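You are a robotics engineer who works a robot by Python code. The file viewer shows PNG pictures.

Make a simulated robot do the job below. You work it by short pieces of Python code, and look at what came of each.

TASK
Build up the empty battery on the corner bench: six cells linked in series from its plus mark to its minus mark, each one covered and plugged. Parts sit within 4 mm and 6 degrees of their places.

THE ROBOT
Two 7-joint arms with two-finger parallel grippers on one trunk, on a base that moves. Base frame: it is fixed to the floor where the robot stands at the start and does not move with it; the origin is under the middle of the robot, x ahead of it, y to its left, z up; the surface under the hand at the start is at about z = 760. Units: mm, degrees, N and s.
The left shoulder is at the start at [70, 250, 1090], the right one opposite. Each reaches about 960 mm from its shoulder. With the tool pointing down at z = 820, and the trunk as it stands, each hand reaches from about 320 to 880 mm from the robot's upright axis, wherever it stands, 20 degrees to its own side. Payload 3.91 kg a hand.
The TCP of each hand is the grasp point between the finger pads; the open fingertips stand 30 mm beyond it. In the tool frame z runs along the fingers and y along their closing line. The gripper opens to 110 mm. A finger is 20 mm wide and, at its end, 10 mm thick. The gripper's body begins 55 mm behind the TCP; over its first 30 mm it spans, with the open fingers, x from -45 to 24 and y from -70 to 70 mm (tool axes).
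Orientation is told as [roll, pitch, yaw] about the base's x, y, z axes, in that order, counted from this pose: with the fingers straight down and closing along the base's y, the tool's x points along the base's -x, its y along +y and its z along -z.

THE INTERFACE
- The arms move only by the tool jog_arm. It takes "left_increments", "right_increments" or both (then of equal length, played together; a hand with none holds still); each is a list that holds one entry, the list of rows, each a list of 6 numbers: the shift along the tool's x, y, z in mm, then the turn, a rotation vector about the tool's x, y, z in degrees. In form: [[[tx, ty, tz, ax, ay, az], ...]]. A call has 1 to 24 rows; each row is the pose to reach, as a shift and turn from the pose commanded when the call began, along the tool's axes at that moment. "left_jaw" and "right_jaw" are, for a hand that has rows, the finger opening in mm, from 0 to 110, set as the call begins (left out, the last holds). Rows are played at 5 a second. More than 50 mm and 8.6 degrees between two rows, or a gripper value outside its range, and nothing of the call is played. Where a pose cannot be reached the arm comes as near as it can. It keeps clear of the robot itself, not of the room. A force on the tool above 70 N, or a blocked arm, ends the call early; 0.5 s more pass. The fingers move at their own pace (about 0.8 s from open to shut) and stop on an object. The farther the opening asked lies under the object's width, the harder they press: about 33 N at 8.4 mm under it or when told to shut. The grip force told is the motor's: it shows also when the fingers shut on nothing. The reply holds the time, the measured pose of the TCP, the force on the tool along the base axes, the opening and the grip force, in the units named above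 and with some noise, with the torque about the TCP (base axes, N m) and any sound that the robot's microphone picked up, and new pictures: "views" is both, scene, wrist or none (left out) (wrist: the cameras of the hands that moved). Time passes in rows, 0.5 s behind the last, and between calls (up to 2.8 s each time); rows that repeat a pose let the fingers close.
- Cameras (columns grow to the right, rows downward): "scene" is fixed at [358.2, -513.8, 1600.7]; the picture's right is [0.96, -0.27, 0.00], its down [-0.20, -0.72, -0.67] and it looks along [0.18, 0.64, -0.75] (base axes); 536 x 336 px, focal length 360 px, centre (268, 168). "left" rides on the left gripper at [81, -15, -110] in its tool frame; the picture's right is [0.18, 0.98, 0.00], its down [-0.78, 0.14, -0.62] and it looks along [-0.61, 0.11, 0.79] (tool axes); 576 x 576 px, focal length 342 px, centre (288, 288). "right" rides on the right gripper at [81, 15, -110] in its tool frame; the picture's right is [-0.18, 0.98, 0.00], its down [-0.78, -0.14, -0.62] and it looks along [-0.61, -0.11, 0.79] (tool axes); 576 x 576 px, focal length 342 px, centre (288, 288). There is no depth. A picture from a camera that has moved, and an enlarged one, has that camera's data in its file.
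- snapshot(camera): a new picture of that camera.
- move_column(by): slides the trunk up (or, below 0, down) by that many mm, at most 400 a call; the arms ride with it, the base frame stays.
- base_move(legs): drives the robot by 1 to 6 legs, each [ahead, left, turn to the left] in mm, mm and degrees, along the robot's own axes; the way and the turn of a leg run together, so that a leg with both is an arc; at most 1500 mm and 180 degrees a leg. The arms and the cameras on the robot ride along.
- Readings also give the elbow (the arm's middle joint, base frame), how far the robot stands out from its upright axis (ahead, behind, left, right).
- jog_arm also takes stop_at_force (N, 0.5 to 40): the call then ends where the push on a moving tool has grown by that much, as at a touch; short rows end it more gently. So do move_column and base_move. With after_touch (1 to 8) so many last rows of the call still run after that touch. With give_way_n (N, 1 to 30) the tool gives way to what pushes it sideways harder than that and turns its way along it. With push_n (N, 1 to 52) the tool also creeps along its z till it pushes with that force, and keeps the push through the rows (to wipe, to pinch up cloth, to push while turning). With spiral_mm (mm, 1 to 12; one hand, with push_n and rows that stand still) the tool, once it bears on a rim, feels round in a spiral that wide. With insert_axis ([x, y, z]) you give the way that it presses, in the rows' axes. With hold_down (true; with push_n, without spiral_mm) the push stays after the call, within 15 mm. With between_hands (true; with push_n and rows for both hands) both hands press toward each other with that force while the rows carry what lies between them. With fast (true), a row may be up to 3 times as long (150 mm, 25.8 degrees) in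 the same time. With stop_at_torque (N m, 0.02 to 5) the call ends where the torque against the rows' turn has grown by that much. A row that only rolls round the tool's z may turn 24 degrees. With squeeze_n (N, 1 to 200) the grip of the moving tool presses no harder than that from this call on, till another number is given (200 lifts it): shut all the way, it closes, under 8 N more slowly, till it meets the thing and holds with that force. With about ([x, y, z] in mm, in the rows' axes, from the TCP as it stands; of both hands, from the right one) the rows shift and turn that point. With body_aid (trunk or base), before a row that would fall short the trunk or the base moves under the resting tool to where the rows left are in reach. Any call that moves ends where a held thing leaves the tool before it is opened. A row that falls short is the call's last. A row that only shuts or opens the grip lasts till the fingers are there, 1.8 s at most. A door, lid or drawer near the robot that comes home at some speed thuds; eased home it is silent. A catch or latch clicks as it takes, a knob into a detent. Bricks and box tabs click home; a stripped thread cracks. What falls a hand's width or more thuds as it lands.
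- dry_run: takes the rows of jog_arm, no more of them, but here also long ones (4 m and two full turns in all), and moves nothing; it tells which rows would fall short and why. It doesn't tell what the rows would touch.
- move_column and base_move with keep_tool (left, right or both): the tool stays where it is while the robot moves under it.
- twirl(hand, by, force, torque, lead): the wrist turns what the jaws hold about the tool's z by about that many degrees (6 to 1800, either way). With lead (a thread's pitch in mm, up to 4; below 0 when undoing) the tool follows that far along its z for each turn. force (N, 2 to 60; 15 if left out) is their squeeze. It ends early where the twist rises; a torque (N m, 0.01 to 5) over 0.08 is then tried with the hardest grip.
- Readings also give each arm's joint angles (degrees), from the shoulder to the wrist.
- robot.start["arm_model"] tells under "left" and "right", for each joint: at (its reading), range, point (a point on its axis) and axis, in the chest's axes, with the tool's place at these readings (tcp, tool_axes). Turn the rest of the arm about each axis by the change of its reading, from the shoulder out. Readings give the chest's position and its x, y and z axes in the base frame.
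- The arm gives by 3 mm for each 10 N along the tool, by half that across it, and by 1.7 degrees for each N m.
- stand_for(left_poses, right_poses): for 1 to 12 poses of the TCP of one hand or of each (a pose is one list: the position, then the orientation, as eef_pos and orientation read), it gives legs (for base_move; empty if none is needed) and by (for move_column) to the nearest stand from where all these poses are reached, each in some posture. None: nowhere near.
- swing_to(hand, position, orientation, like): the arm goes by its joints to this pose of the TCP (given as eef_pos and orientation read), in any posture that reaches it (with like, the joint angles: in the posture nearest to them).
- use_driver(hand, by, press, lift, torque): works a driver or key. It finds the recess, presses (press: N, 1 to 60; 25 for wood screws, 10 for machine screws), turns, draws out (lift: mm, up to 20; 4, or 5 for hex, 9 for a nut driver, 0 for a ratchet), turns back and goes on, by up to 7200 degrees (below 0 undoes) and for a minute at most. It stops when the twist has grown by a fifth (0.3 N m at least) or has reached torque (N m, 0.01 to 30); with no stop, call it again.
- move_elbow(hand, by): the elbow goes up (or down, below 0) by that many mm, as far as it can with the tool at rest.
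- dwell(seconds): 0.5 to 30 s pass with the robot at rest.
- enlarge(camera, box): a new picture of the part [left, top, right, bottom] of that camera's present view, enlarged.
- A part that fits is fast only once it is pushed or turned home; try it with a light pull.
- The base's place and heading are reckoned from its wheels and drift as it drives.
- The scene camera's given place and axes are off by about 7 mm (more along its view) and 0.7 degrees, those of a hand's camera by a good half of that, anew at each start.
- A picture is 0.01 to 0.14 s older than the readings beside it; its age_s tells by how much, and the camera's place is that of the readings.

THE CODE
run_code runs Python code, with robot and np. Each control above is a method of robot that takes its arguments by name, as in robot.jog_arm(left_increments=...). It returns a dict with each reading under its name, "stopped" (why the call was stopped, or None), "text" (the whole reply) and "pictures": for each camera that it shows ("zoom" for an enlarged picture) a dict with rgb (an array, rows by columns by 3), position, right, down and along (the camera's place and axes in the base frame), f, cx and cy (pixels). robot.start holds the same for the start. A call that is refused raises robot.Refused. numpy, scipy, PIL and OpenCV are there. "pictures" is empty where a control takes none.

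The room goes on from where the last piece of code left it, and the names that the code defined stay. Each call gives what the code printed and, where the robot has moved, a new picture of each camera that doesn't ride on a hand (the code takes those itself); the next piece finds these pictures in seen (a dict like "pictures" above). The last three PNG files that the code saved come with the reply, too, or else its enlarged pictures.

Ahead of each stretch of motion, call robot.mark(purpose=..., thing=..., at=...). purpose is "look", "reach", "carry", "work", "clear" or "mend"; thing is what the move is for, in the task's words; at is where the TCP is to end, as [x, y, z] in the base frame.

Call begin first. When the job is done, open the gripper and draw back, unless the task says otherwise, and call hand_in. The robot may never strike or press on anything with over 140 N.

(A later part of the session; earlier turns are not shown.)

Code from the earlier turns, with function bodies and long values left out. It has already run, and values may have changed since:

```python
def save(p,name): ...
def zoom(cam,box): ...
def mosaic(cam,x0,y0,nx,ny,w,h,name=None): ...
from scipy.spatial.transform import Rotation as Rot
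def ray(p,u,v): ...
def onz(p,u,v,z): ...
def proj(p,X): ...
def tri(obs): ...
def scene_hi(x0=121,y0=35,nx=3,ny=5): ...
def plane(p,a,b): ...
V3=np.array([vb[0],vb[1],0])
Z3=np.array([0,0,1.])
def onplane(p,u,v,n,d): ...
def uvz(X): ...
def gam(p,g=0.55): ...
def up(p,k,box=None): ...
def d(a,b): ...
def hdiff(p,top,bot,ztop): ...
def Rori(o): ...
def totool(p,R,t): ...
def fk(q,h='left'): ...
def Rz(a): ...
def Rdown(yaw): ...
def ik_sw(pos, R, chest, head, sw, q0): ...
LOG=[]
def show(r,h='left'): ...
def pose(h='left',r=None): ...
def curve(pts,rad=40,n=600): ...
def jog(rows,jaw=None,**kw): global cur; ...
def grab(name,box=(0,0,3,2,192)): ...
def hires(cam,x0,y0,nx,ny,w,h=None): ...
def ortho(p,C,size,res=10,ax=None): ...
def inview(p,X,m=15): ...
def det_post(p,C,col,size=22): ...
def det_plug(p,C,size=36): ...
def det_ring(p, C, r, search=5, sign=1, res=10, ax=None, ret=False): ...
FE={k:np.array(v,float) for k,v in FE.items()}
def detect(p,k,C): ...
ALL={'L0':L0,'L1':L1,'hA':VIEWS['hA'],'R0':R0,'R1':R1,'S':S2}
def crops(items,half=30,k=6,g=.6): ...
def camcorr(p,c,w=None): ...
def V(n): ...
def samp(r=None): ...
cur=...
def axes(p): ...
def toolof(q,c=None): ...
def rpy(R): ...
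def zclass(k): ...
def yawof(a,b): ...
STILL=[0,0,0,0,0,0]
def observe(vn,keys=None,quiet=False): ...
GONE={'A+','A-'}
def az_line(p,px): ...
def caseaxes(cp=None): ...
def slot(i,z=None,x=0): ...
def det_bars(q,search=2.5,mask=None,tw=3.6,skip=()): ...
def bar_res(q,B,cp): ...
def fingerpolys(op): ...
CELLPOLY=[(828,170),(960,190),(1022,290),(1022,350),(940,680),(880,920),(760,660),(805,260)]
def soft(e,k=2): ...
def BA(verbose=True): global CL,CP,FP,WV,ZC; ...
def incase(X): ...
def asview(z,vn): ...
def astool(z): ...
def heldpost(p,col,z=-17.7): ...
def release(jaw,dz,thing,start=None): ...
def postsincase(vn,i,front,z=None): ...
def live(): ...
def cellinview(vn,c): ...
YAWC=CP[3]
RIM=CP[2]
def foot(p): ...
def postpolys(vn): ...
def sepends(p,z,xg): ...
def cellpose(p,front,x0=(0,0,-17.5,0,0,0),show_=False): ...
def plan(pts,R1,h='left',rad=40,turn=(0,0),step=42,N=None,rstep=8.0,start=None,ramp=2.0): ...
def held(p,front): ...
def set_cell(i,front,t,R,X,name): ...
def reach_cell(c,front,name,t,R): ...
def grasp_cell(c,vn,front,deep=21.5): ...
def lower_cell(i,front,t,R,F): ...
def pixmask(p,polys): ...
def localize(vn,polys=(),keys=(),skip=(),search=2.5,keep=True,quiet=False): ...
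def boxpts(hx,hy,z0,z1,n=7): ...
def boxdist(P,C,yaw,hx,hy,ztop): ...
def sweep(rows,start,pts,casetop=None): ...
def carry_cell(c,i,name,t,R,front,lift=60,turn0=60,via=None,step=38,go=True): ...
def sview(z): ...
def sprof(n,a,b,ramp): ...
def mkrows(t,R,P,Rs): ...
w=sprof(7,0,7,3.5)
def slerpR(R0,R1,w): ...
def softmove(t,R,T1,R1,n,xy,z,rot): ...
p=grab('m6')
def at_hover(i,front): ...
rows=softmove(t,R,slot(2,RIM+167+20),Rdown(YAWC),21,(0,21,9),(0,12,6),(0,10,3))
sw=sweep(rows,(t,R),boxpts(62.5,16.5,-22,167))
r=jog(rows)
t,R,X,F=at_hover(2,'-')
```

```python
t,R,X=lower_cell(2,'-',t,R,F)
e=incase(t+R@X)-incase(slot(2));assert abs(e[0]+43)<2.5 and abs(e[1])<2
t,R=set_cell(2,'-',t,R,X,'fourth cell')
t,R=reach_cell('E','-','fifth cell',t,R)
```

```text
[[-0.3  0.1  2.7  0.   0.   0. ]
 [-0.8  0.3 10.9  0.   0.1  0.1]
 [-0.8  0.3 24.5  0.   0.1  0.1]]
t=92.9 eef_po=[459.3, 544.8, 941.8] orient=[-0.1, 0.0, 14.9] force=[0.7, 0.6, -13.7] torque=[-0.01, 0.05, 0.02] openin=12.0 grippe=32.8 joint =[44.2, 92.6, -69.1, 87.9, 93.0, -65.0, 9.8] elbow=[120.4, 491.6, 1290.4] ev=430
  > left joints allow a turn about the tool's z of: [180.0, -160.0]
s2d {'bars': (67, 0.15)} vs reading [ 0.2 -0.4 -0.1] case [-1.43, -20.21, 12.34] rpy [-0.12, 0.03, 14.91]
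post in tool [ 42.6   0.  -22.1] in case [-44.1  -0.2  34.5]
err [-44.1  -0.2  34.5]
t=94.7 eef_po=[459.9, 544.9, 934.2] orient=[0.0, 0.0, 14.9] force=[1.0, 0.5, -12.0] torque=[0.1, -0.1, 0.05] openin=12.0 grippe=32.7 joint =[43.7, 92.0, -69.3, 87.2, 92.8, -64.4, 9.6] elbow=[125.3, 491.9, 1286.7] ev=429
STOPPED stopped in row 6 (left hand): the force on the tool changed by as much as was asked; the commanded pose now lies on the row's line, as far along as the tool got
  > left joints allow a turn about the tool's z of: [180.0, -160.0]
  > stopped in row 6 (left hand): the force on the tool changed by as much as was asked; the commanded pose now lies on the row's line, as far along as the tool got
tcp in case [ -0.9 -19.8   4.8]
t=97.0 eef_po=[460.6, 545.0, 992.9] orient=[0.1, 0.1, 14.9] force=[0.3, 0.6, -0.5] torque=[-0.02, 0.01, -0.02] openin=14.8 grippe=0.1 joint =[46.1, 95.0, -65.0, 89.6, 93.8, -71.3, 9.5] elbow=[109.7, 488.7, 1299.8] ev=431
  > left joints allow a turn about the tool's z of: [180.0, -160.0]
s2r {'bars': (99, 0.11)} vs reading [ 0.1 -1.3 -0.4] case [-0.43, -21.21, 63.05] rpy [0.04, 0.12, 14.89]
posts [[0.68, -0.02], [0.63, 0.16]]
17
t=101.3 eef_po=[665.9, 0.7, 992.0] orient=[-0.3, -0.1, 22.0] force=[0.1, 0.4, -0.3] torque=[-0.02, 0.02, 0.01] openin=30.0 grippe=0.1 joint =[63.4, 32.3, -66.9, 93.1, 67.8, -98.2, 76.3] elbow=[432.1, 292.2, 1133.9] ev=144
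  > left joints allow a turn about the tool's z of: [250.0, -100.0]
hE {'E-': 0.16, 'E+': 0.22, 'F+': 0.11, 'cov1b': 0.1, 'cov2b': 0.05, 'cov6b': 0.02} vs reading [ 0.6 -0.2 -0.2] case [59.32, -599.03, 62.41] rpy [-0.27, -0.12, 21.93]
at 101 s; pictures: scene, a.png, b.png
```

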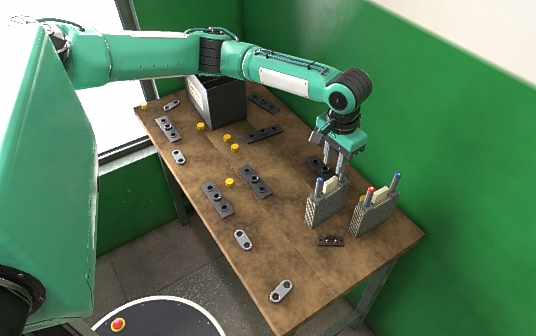

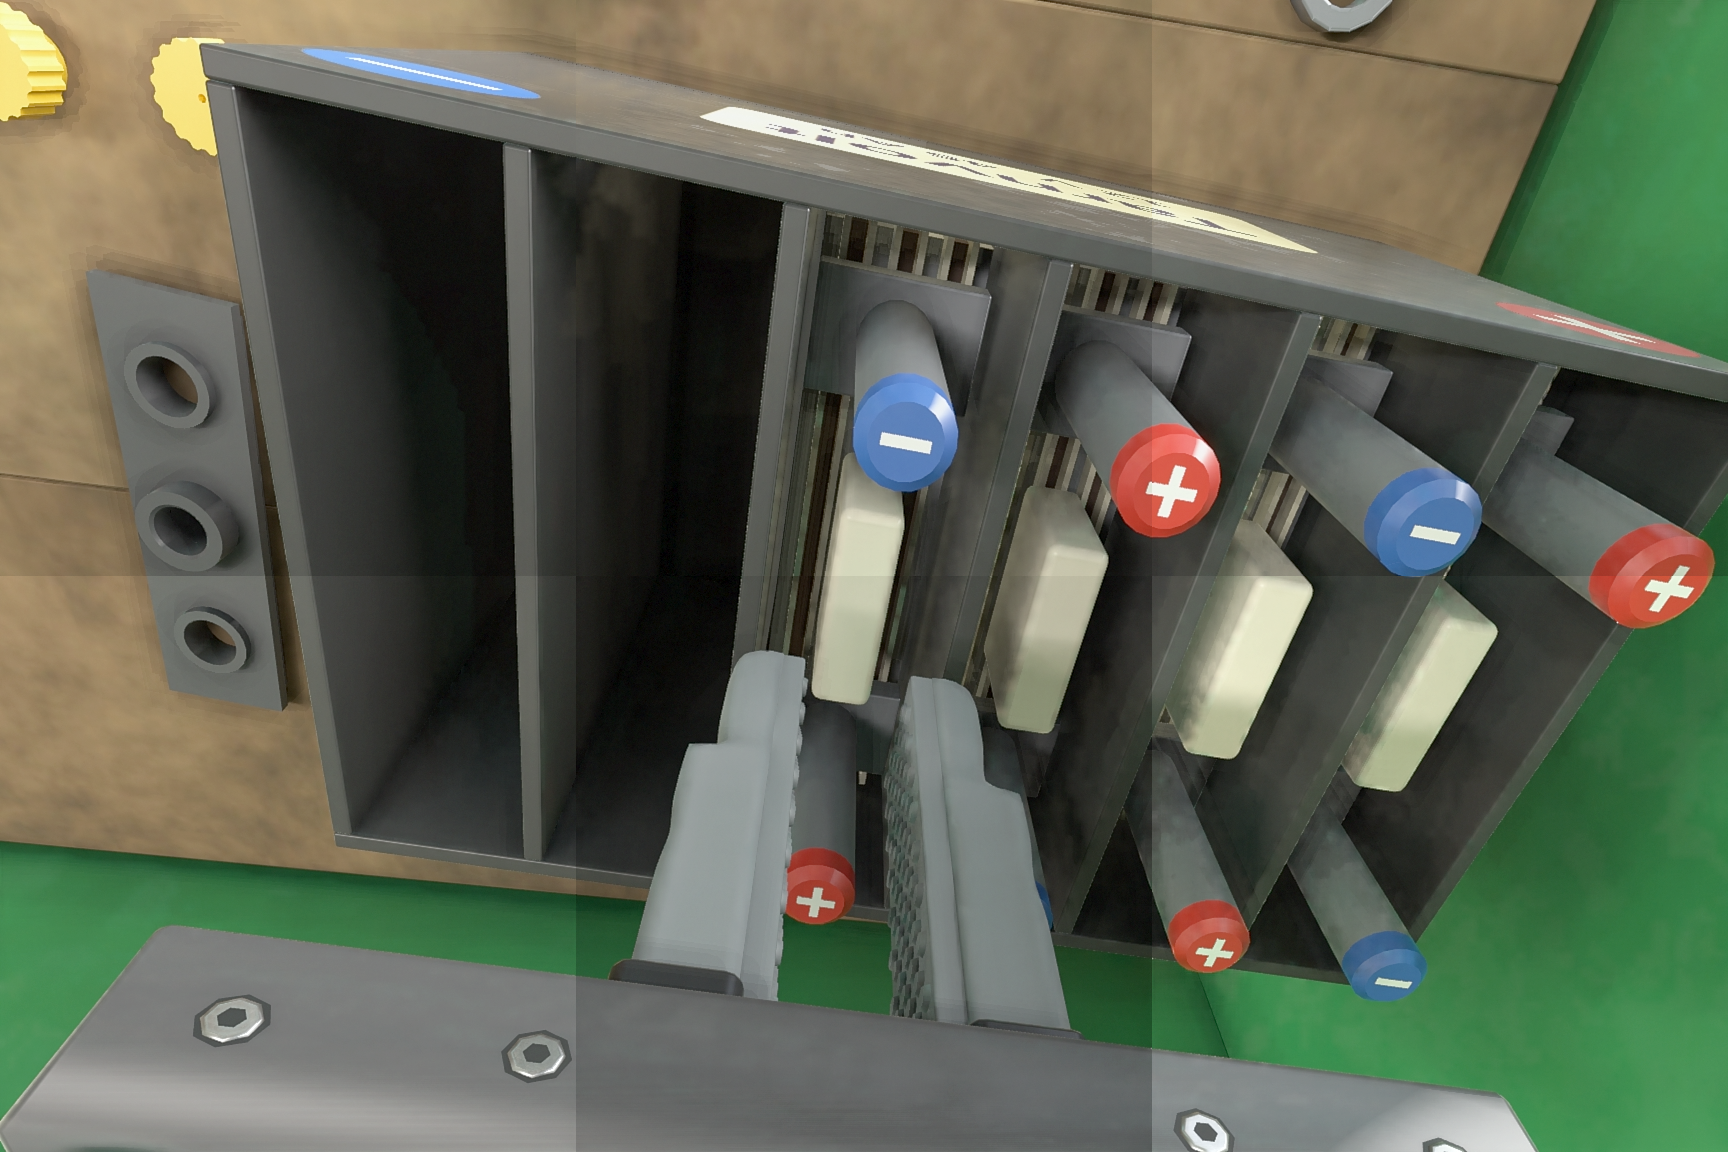

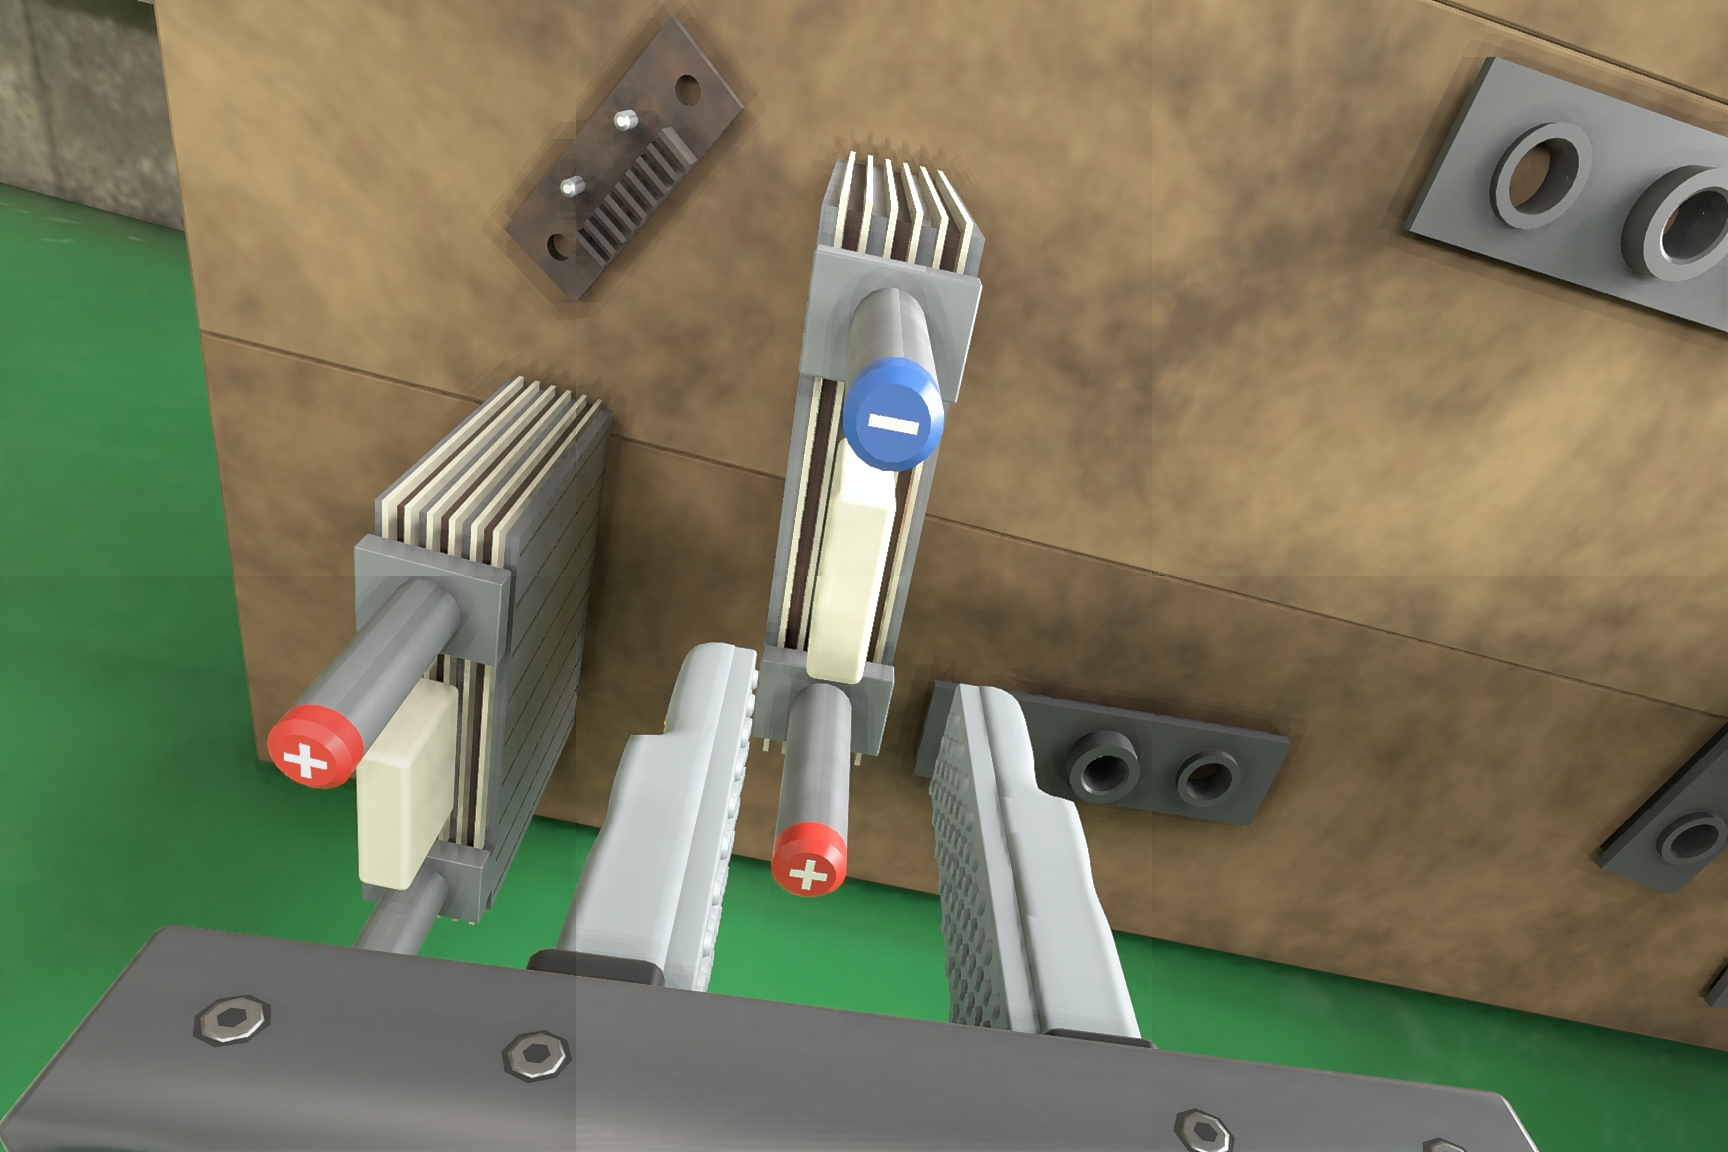

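```python
def grasp_cell(c,vn,front,deep=21.0):
    a,b=cellinview(vn,c);t,R=toolof(V(vn));FE[c+'+'],FE[c+'-']=a,b
    yw=yawof(a,b) if front=='+' else yawof(b,a)
    C=(a+b)/2-[0,0,deep]
    rows=plan([C+[0,0,40],C],Rdown(yw),start=(t,R),step=18,rad=10,turn=(0,35))
    r=jog(rows);assert not r['stopped']
    p=grab('d'+c);ALL['d'+c]=p;t,R=localize('d'+c,[CELLPOLY],keys=[k for k in live() if k[0]!=c],skip='all')
    Xt=R.T@(FE[c+front]-t);P=det_post(astool(p),Xt,front,26);print('post in tool',Xt,P)
    if abs(P[0]-43)>0.9 or abs(P[1])>2:
        r=jog([[P[0]-43,P[1],0,0,0,0]]*2)
    r=jog([STILL]*2,jaw=0);GONE.update({c+'+',c+'-'})
    assert 10<r['left_opening']<13.5
    p=grab('g'+c);ALL['g'+c]=p;print('post in tool',held(p,front));save(p,'b.png')
    return localize('g'+c,[CELLPOLY],keys=live(),skip='all')
t,R=grasp_cell('E','hE','-')
rows=softmove(t,R,slot(0,RIM+167+20),Rdown(YAWC),24,(2,24,10),(0,16,7),(4,16,3))
sw=sweep(rows,(t,R),boxpts(62.5,16.5,-22,167));print(sw);assert min(sw.values())>12
robot.mark(purpose='carry',thing='fifth cell into the slot at the minus mark',at=slot(0,RIM+5).round().tolist())
r=jog(rows);assert not r['stopped']
t,R,X,F=at_hover(0,'-')
```

```text
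posts [0.3 0.1 0. ] [-0.2  0.1 -0. ] 86.2
t=103.0 eef_po=[667.1, 1.0, 926.9] orient=[0.2, -0.1, 21.9] force=[-0.2, -0.5, -0.1] torque=[-0.02, 0.02, -0.01] openin=30.0 grippe=0.1 joint =[58.9, 31.2, -69.0, 89.3, 63.3, -92.9, 74.3] elbow=[422.4, 286.2, 1109.7] ev=142
  > left joints allow a turn about the tool's z of: [250.0, -120.0]
dE {'cov2b': 0.13, 'cov6b': 0.08} vs reading [ 0.4  0.  -0.2] case [60.42, -598.72, -2.67] rpy [0.16, -0.15, 21.91]
post in tool [ 43.   -0.8 -20.9] [ 42.9  -0.5 -20.9]
t=103.7 eef_po=[667.8, 1.0, 925.8] orient=[0.1, -0.1, 21.9] force=[0.8, -1.3, 0.8] torque=[-0.05, -0.06, -0.01] openin=11.8 grippe=32.4 joint =[58.9, 31.2, -69.0, 89.2, 63.4, -92.8, 74.2] elbow=[422.4, 286.2, 1109.7] ev=142
  > left joints allow a turn about the tool's z of: [250.0, -120.0]
post in tool [ 45.1   0.  -23.6]
gE {'cov2b': 0.03, 'cov6b': 0.14} vs reading [0.5 0.2 1. ] case [61.25, -598.74, -2.58] rpy [0.07, -0.18, 21.89]
step 43.2 turn 0.78 acc [  0.3 104.8  75.4]
{'F': 60.2, 'case': 20.0, 'posts': 55.4, 'wallF': 244.0, 'wallB': 132.1}
t=109.0 eef_po=[484.1, 470.7, 1117.4] orient=[0.1, 0.3, 14.9] force=[0.5, 0.4, -14.1] torque=[-0.01, -0.03, 0.02] openin=11.8 grippe=32.8 joint =[54.6, 94.7, -53.4, 100.8, 92.8, -90.9, 21.7] elbow=[109.4, 491.8, 1304.9] ev=434
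  > left joints allow a turn about the tool's z of: [190.0, -150.0]
s0h {'bars': (74, 0.06), 'cov1a': 0.04, 'cov1b': 0.02, 'cov6b': 0.07} vs reading [-1.  -0.5 -0.5] case [2.35, -98.04, 187.54] rpy [0.16, 0.38, 14.94]
post in tool [ 44.3   0.  -21.5] foot [  1.8   0.1 167.5] foot in case [-0.5  2.4 20.1]
at 109 s; pictures: scene, b.png, a.png
```

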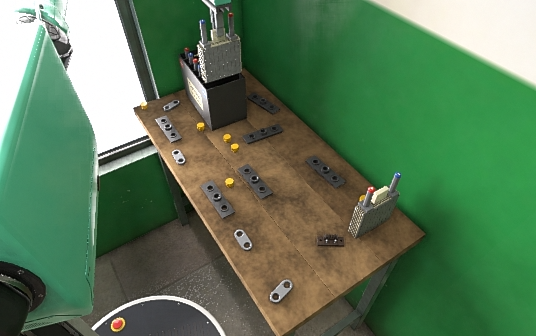

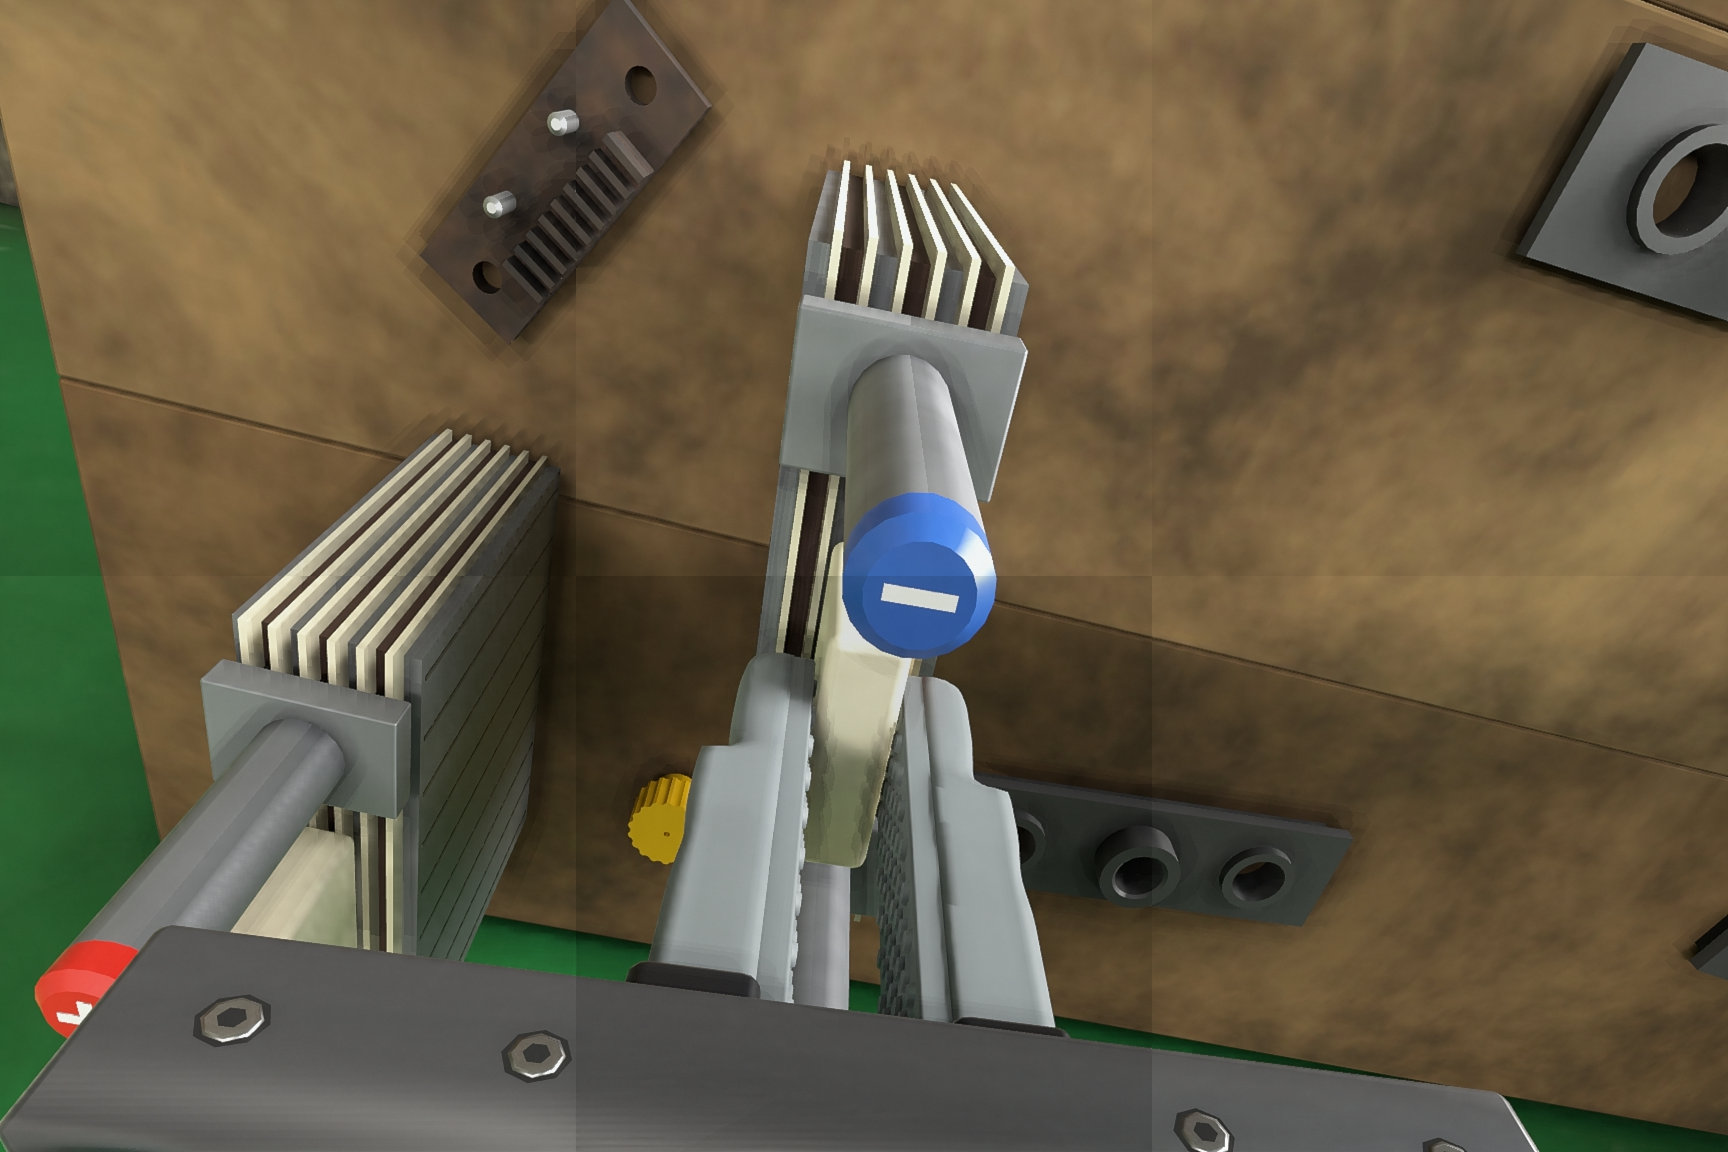

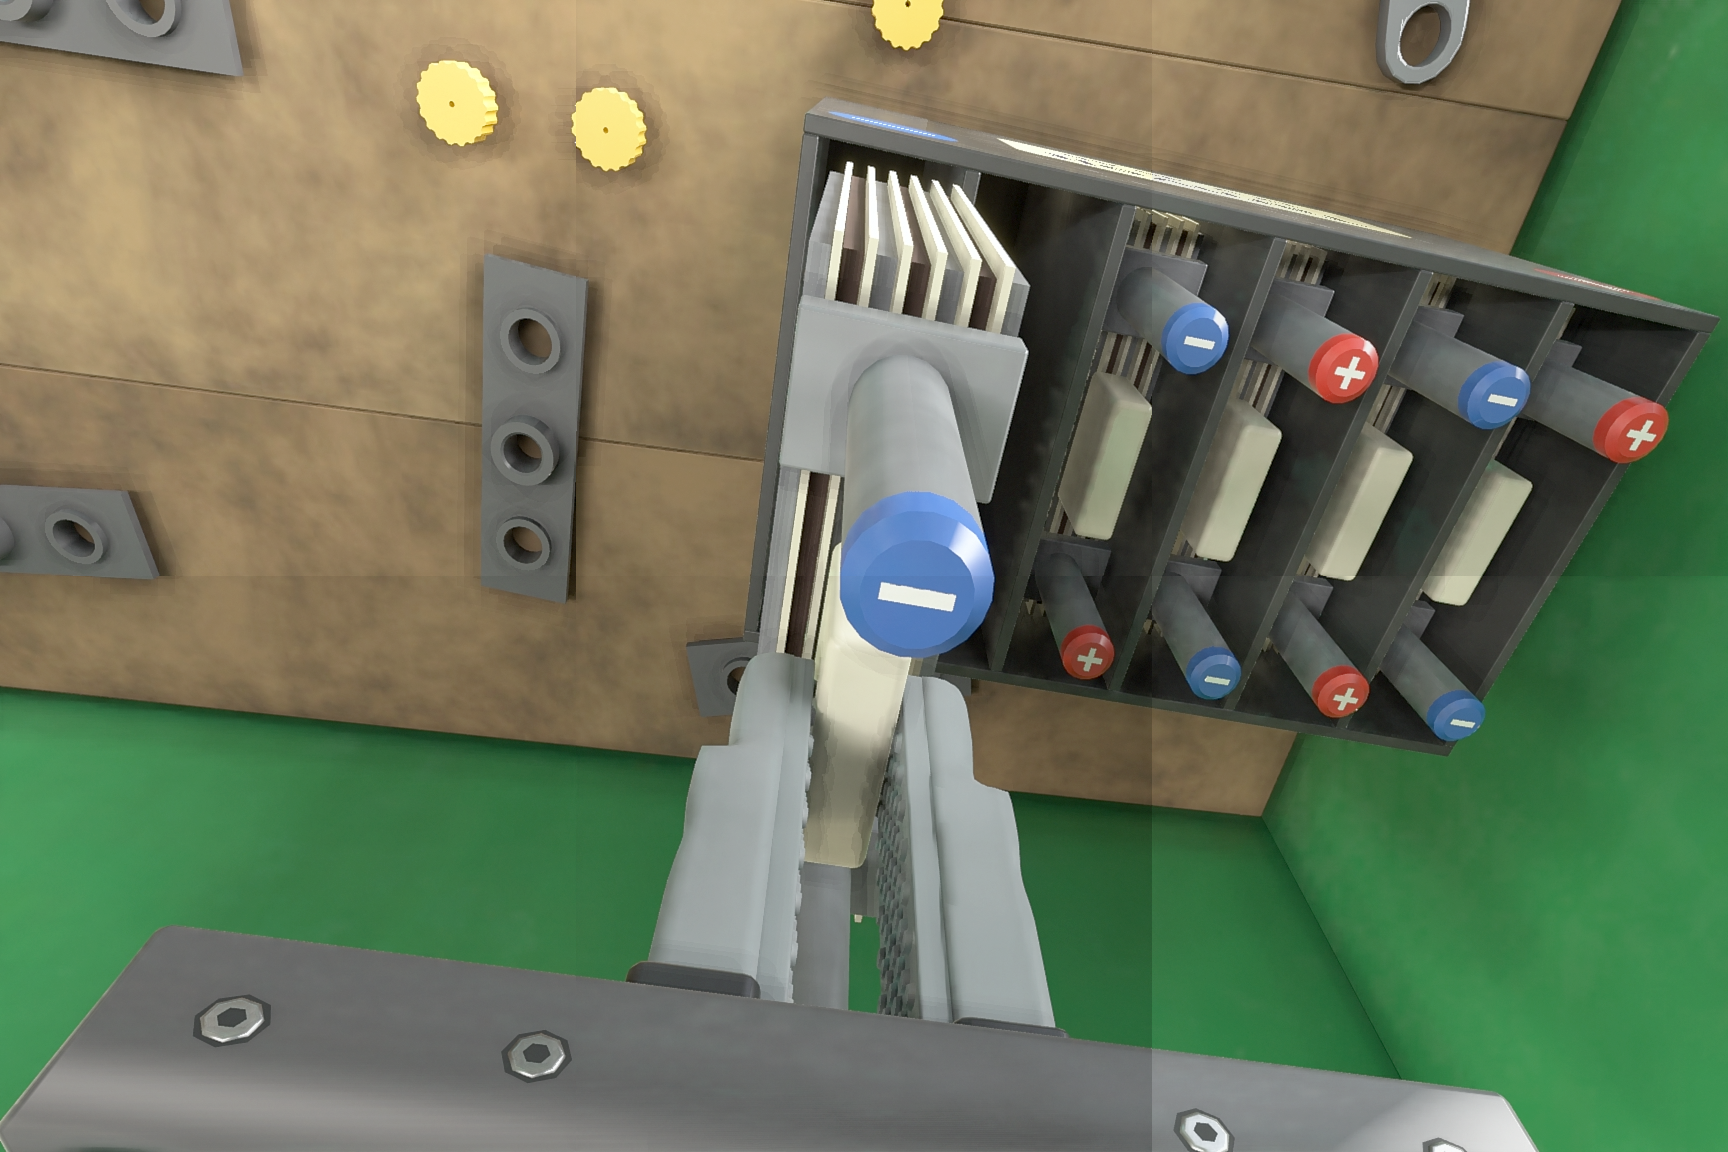

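```python
t,R,X=lower_cell(0,'-',t,R,F)
e=incase(t+R@X)-incase(slot(0));assert abs(e[0]+43)<2.5 and abs(e[1])<2
t,R=set_cell(0,'-',t,R,X,'fifth cell')
t,R=reach_cell('F','+','sixth cell',t,R)
```

```text
[[ 0.2 -0.9  2.6  0.  -0.1  0. ]
 [ 0.5 -2.1 10.7  0.2 -0.4  0.1]
 [ 0.4 -2.2 24.4  0.2 -0.4  0.1]]
t=112.4 eef_po=[481.9, 465.4, 942.1] orient=[0.2, -0.1, 14.7] force=[-0.3, 2.5, -15.0] torque=[0.15, 0.05, 0.18] openin=11.8 grippe=32.7 joint =[42.2, 89.8, -64.5, 97.4, 86.6, -67.8, 22.8] elbow=[136.6, 487.5, 1276.0] ev=421
  > left joints allow a turn about the tool's z of: [190.0, -150.0]
s0d {'bars': (44, 0.23)} vs reading [0.6 0.6 0.2] case [0.75, -101.9, 12.92] rpy [0.14, -0.0, 14.67]
post in tool [ 44.2   0.  -21.3] in case [-43.4  -1.9  34.2]
err [-43.4  -1.9  34.2]
t=114.3 eef_po=[482.9, 467.1, 933.9] orient=[-0.2, -0.1, 14.4] force=[-0.4, 0.1, -13.7] torque=[-0.03, -0.04, 0.01] openin=11.8 grippe=32.4 joint =[41.6, 89.3, -64.7, 96.5, 86.7, -66.8, 21.9] elbow=[140.3, 491.5, 1272.6] ev=424
STOPPED stopped in row 6 (left hand): the force on the tool changed by as much as was asked; the commanded pose now lies on the row's line, as far along as the tool got
  > left joints allow a turn about the tool's z of: [190.0, -150.0]
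  > stopped in row 6 (left hand): the force on the tool changed by as much as was asked; the commanded pose now lies on the row's line, as far along as the tool got
tcp in case [   1.4 -100.9    4.5]
t=116.4 eef_po=[482.7, 468.4, 991.9] orient=[-0.2, -0.1, 14.9] force=[0.3, -0.9, -0.7] torque=[0.04, -0.02, -0.01] openin=15.6 grippe=0.2 joint =[44.2, 92.2, -60.7, 98.9, 89.2, -73.3, 22.0] elbow=[125.8, 494.1, 1288.3] ev=431
  > left joints allow a turn about the tool's z of: [190.0, -150.0]
s0r {'bars': (64, 0.05)} vs reading [ 0.4 -1.5  0.6] case [1.52, -101.22, 63.11] rpy [-0.23, -0.02, 14.91]
posts [[0.55, -1.0], [0.62, -0.99]]
18
t=120.5 eef_po=[774.5, -62.7, 991.1] orient=[0.0, -0.1, 15.9] force=[0.1, -0.5, 0.6] torque=[0.0, -0.02, 0.02] openin=29.8 grippe=0.2 joint =[68.9, 14.6, -66.0, 63.5, 63.4, -96.0, 58.7] elbow=[485.8, 178.0, 1152.7] ev=19
  > left joints allow a turn about the tool's z of: [230.0, -120.0]
hF {'F+': 0.06, 'F-': 0.04, 'plugR': 0.09, 'cov6a': 0.06, 'cov6b': 0.03} vs reading [ 0.1 -0.7 -0.1] case [147.5, -688.51, 61.55] rpy [-0.08, -0.03, 15.96]
at 120 s; pictures: scene, a.png, b.png
```

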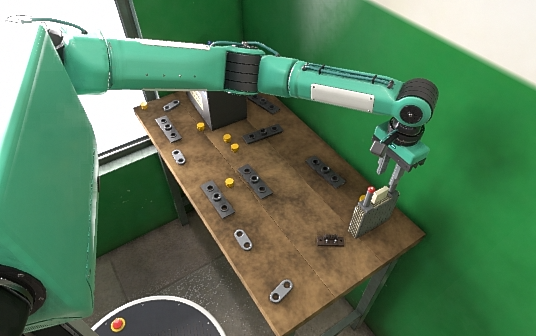

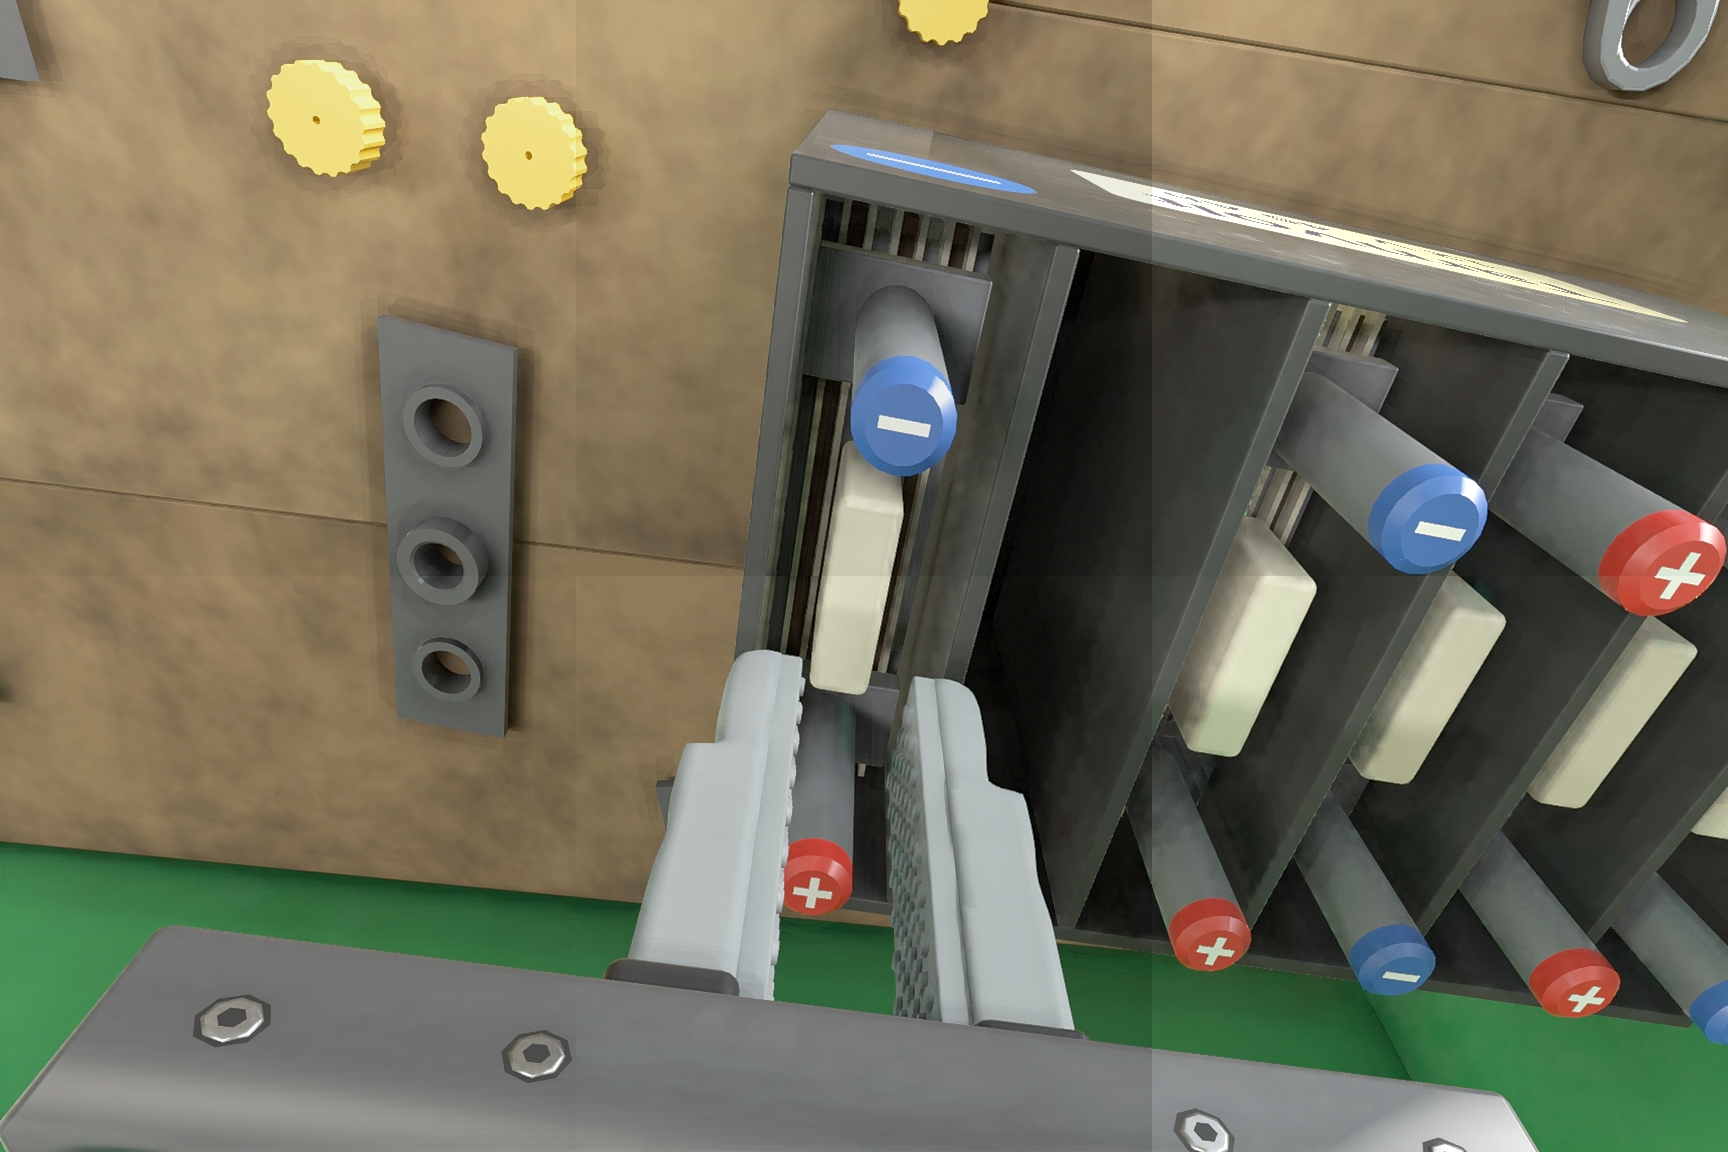

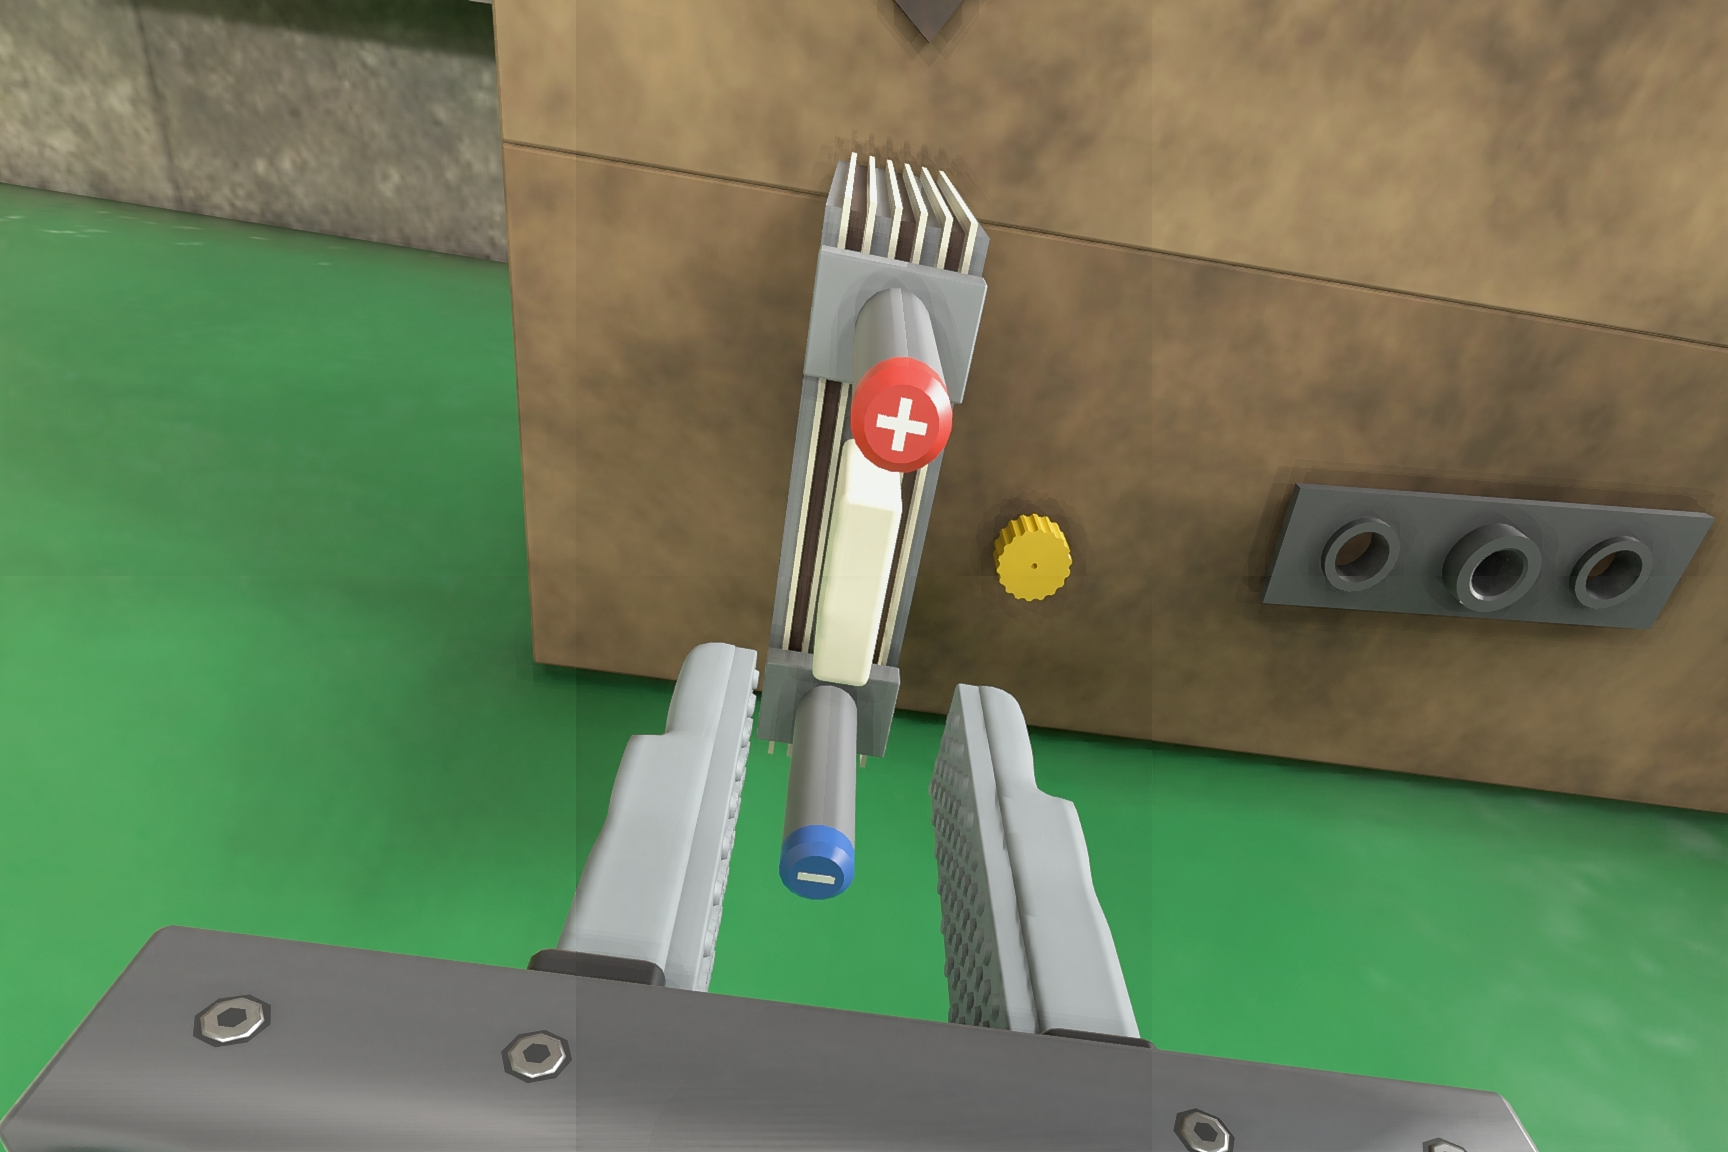

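```python
CMD=[toolof(V('hF'))[0].copy(),Rdown(16.0)];ERR=[]
def jog(rows,jaw=None,**kw):
    global cur
    if jaw is not None: kw['left_jaw']=jaw
    r=robot.jog_arm(left_increments=[rows],**kw);cur=r;LOG.append(r)
    x=np.array(rows[-1],float);t,R=pose()
    if r['stopped'] or 'push_n' in kw: CMD[0],CMD[1]=t,R
    else: CMD[0]=CMD[0]+CMD[1]@x[:3];CMD[1]=CMD[1]@Rot.from_rotvec(np.radians(x[3:])).as_matrix()
    e=np.r_[t-CMD[0],np.degrees(Rot.from_matrix(R@CMD[1].T).as_rotvec())];ERR.append(e)
    print('t=%.1f'%r['time'],r['left_eef_pos'],r['left_orientation'],'F',r['left_force'],'T',r['left_torque'],'open',r['left_opening'],r['left_gripper_force'],'q6,7',r['left_joint angles'][5:],'elbow v%.0f z%.0f'%(np.array(r['left_elbow'])@V3,r['left_elbow'][2]),'vs cmd',np.round(e,1).tolist())
    for l in r['text'].split('\n'):
        if not l.startswith(('left','right','time','trunk tr','stands out','chest','robot x')) or 'mean' in l: print('  >',l)
    return r
t,R=grasp_cell('F','hF','+')
rows=softmove(t,R,slot(1,RIM+167+43),Rdown(YAWC),24,(2,24,8),(0,16,6),(4,16,3))
sw=sweep(rows,(t,R),boxpts(62.5,16.5,-22,167));print(sw);assert min(sw.values())>12
robot.mark(purpose='carry',thing='sixth cell into its slot',at=slot(1,RIM+5).round().tolist())
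r=jog(rows);assert not r['stopped']
t,R,X,F=at_hover(1,'+')
```

```text
posts [-0.1  0.  -0. ] [-0. -0. -0.] 86.1
t=122.6 [774.1, -59.8, 928.0] [0.3, -0.3, 16.4] F [-0.1, -0.1, -1.0] T [0.03, -0.01, 0.01] open 29.8 0.1 q6,7 [-90.1, 57.5] elbow v11 z1129 vs cmd [-0.9, 2.6, 1.5, 0.3, -0.3, 0.2]
dF {'cov6a': 0.12} vs reading [ 1.  -1.1 -0.5] case [148.56, -686.13, -1.91] rpy [0.23, -0.33, 16.37]
post in tool [ 43.4  -1.3 -20.3] [ 43.5  -0.5 -20.3]
t=123.4 [774.6, -61.3, 927.2] [0.2, -0.3, 16.3] F [0.0, -1.3, 0.1] T [-0.13, 0.01, -0.06] open 11.6 32.8 q6,7 [-90.0, 57.3] elbow v11 z1129 vs cmd [-0.4, 1.1, 0.7, 0.2, -0.3, 0.1]
  > left_mean force: [0.32, -0.74, 0.04]
  > right_mean force: [0.1, 0.13, -0.07]
post in tool [ 45.    0.  -23.9]
gF {'plugR': 0.29, 'cov6a': 0.14} vs reading [ 0.9 -0.7  0.4] case [148.73, -687.36, -1.76] rpy [0.19, -0.3, 16.3]
step 50.0 turn 0.17 acc [ 29.7 141.2  88.3]
{'case': 43.0, 'posts': 16.5, 'wallF': 204.1, 'wallB': 49.7}
t=129.3 [469.0, 506.3, 1139.3] [0.0, 0.2, 15.1] F [-0.4, 0.3, -14.3] T [0.02, -0.06, 0.0] open 11.6 33.2 q6,7 [-92.8, 16.1] elbow v436 z1311 vs cmd [-3.3, -0.8, 1.4, 0.1, -0.1, 0.3]
s1h {'bars': (78, 0.09), 'cov1a': 0.03, 'cov1b': 0.02, 'cov5b': 0.04} vs reading [ 0.4  0.1 -0.9] case [-1.62, -59.45, 209.03] rpy [0.03, 0.25, 15.15]
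post in tool [ 43.8  -0.  -21.1] foot [  1.7   0.1 167.9] foot in case [-4.1  0.7 41.2]
at 129 s; pictures: scene, b.png, a.png
```

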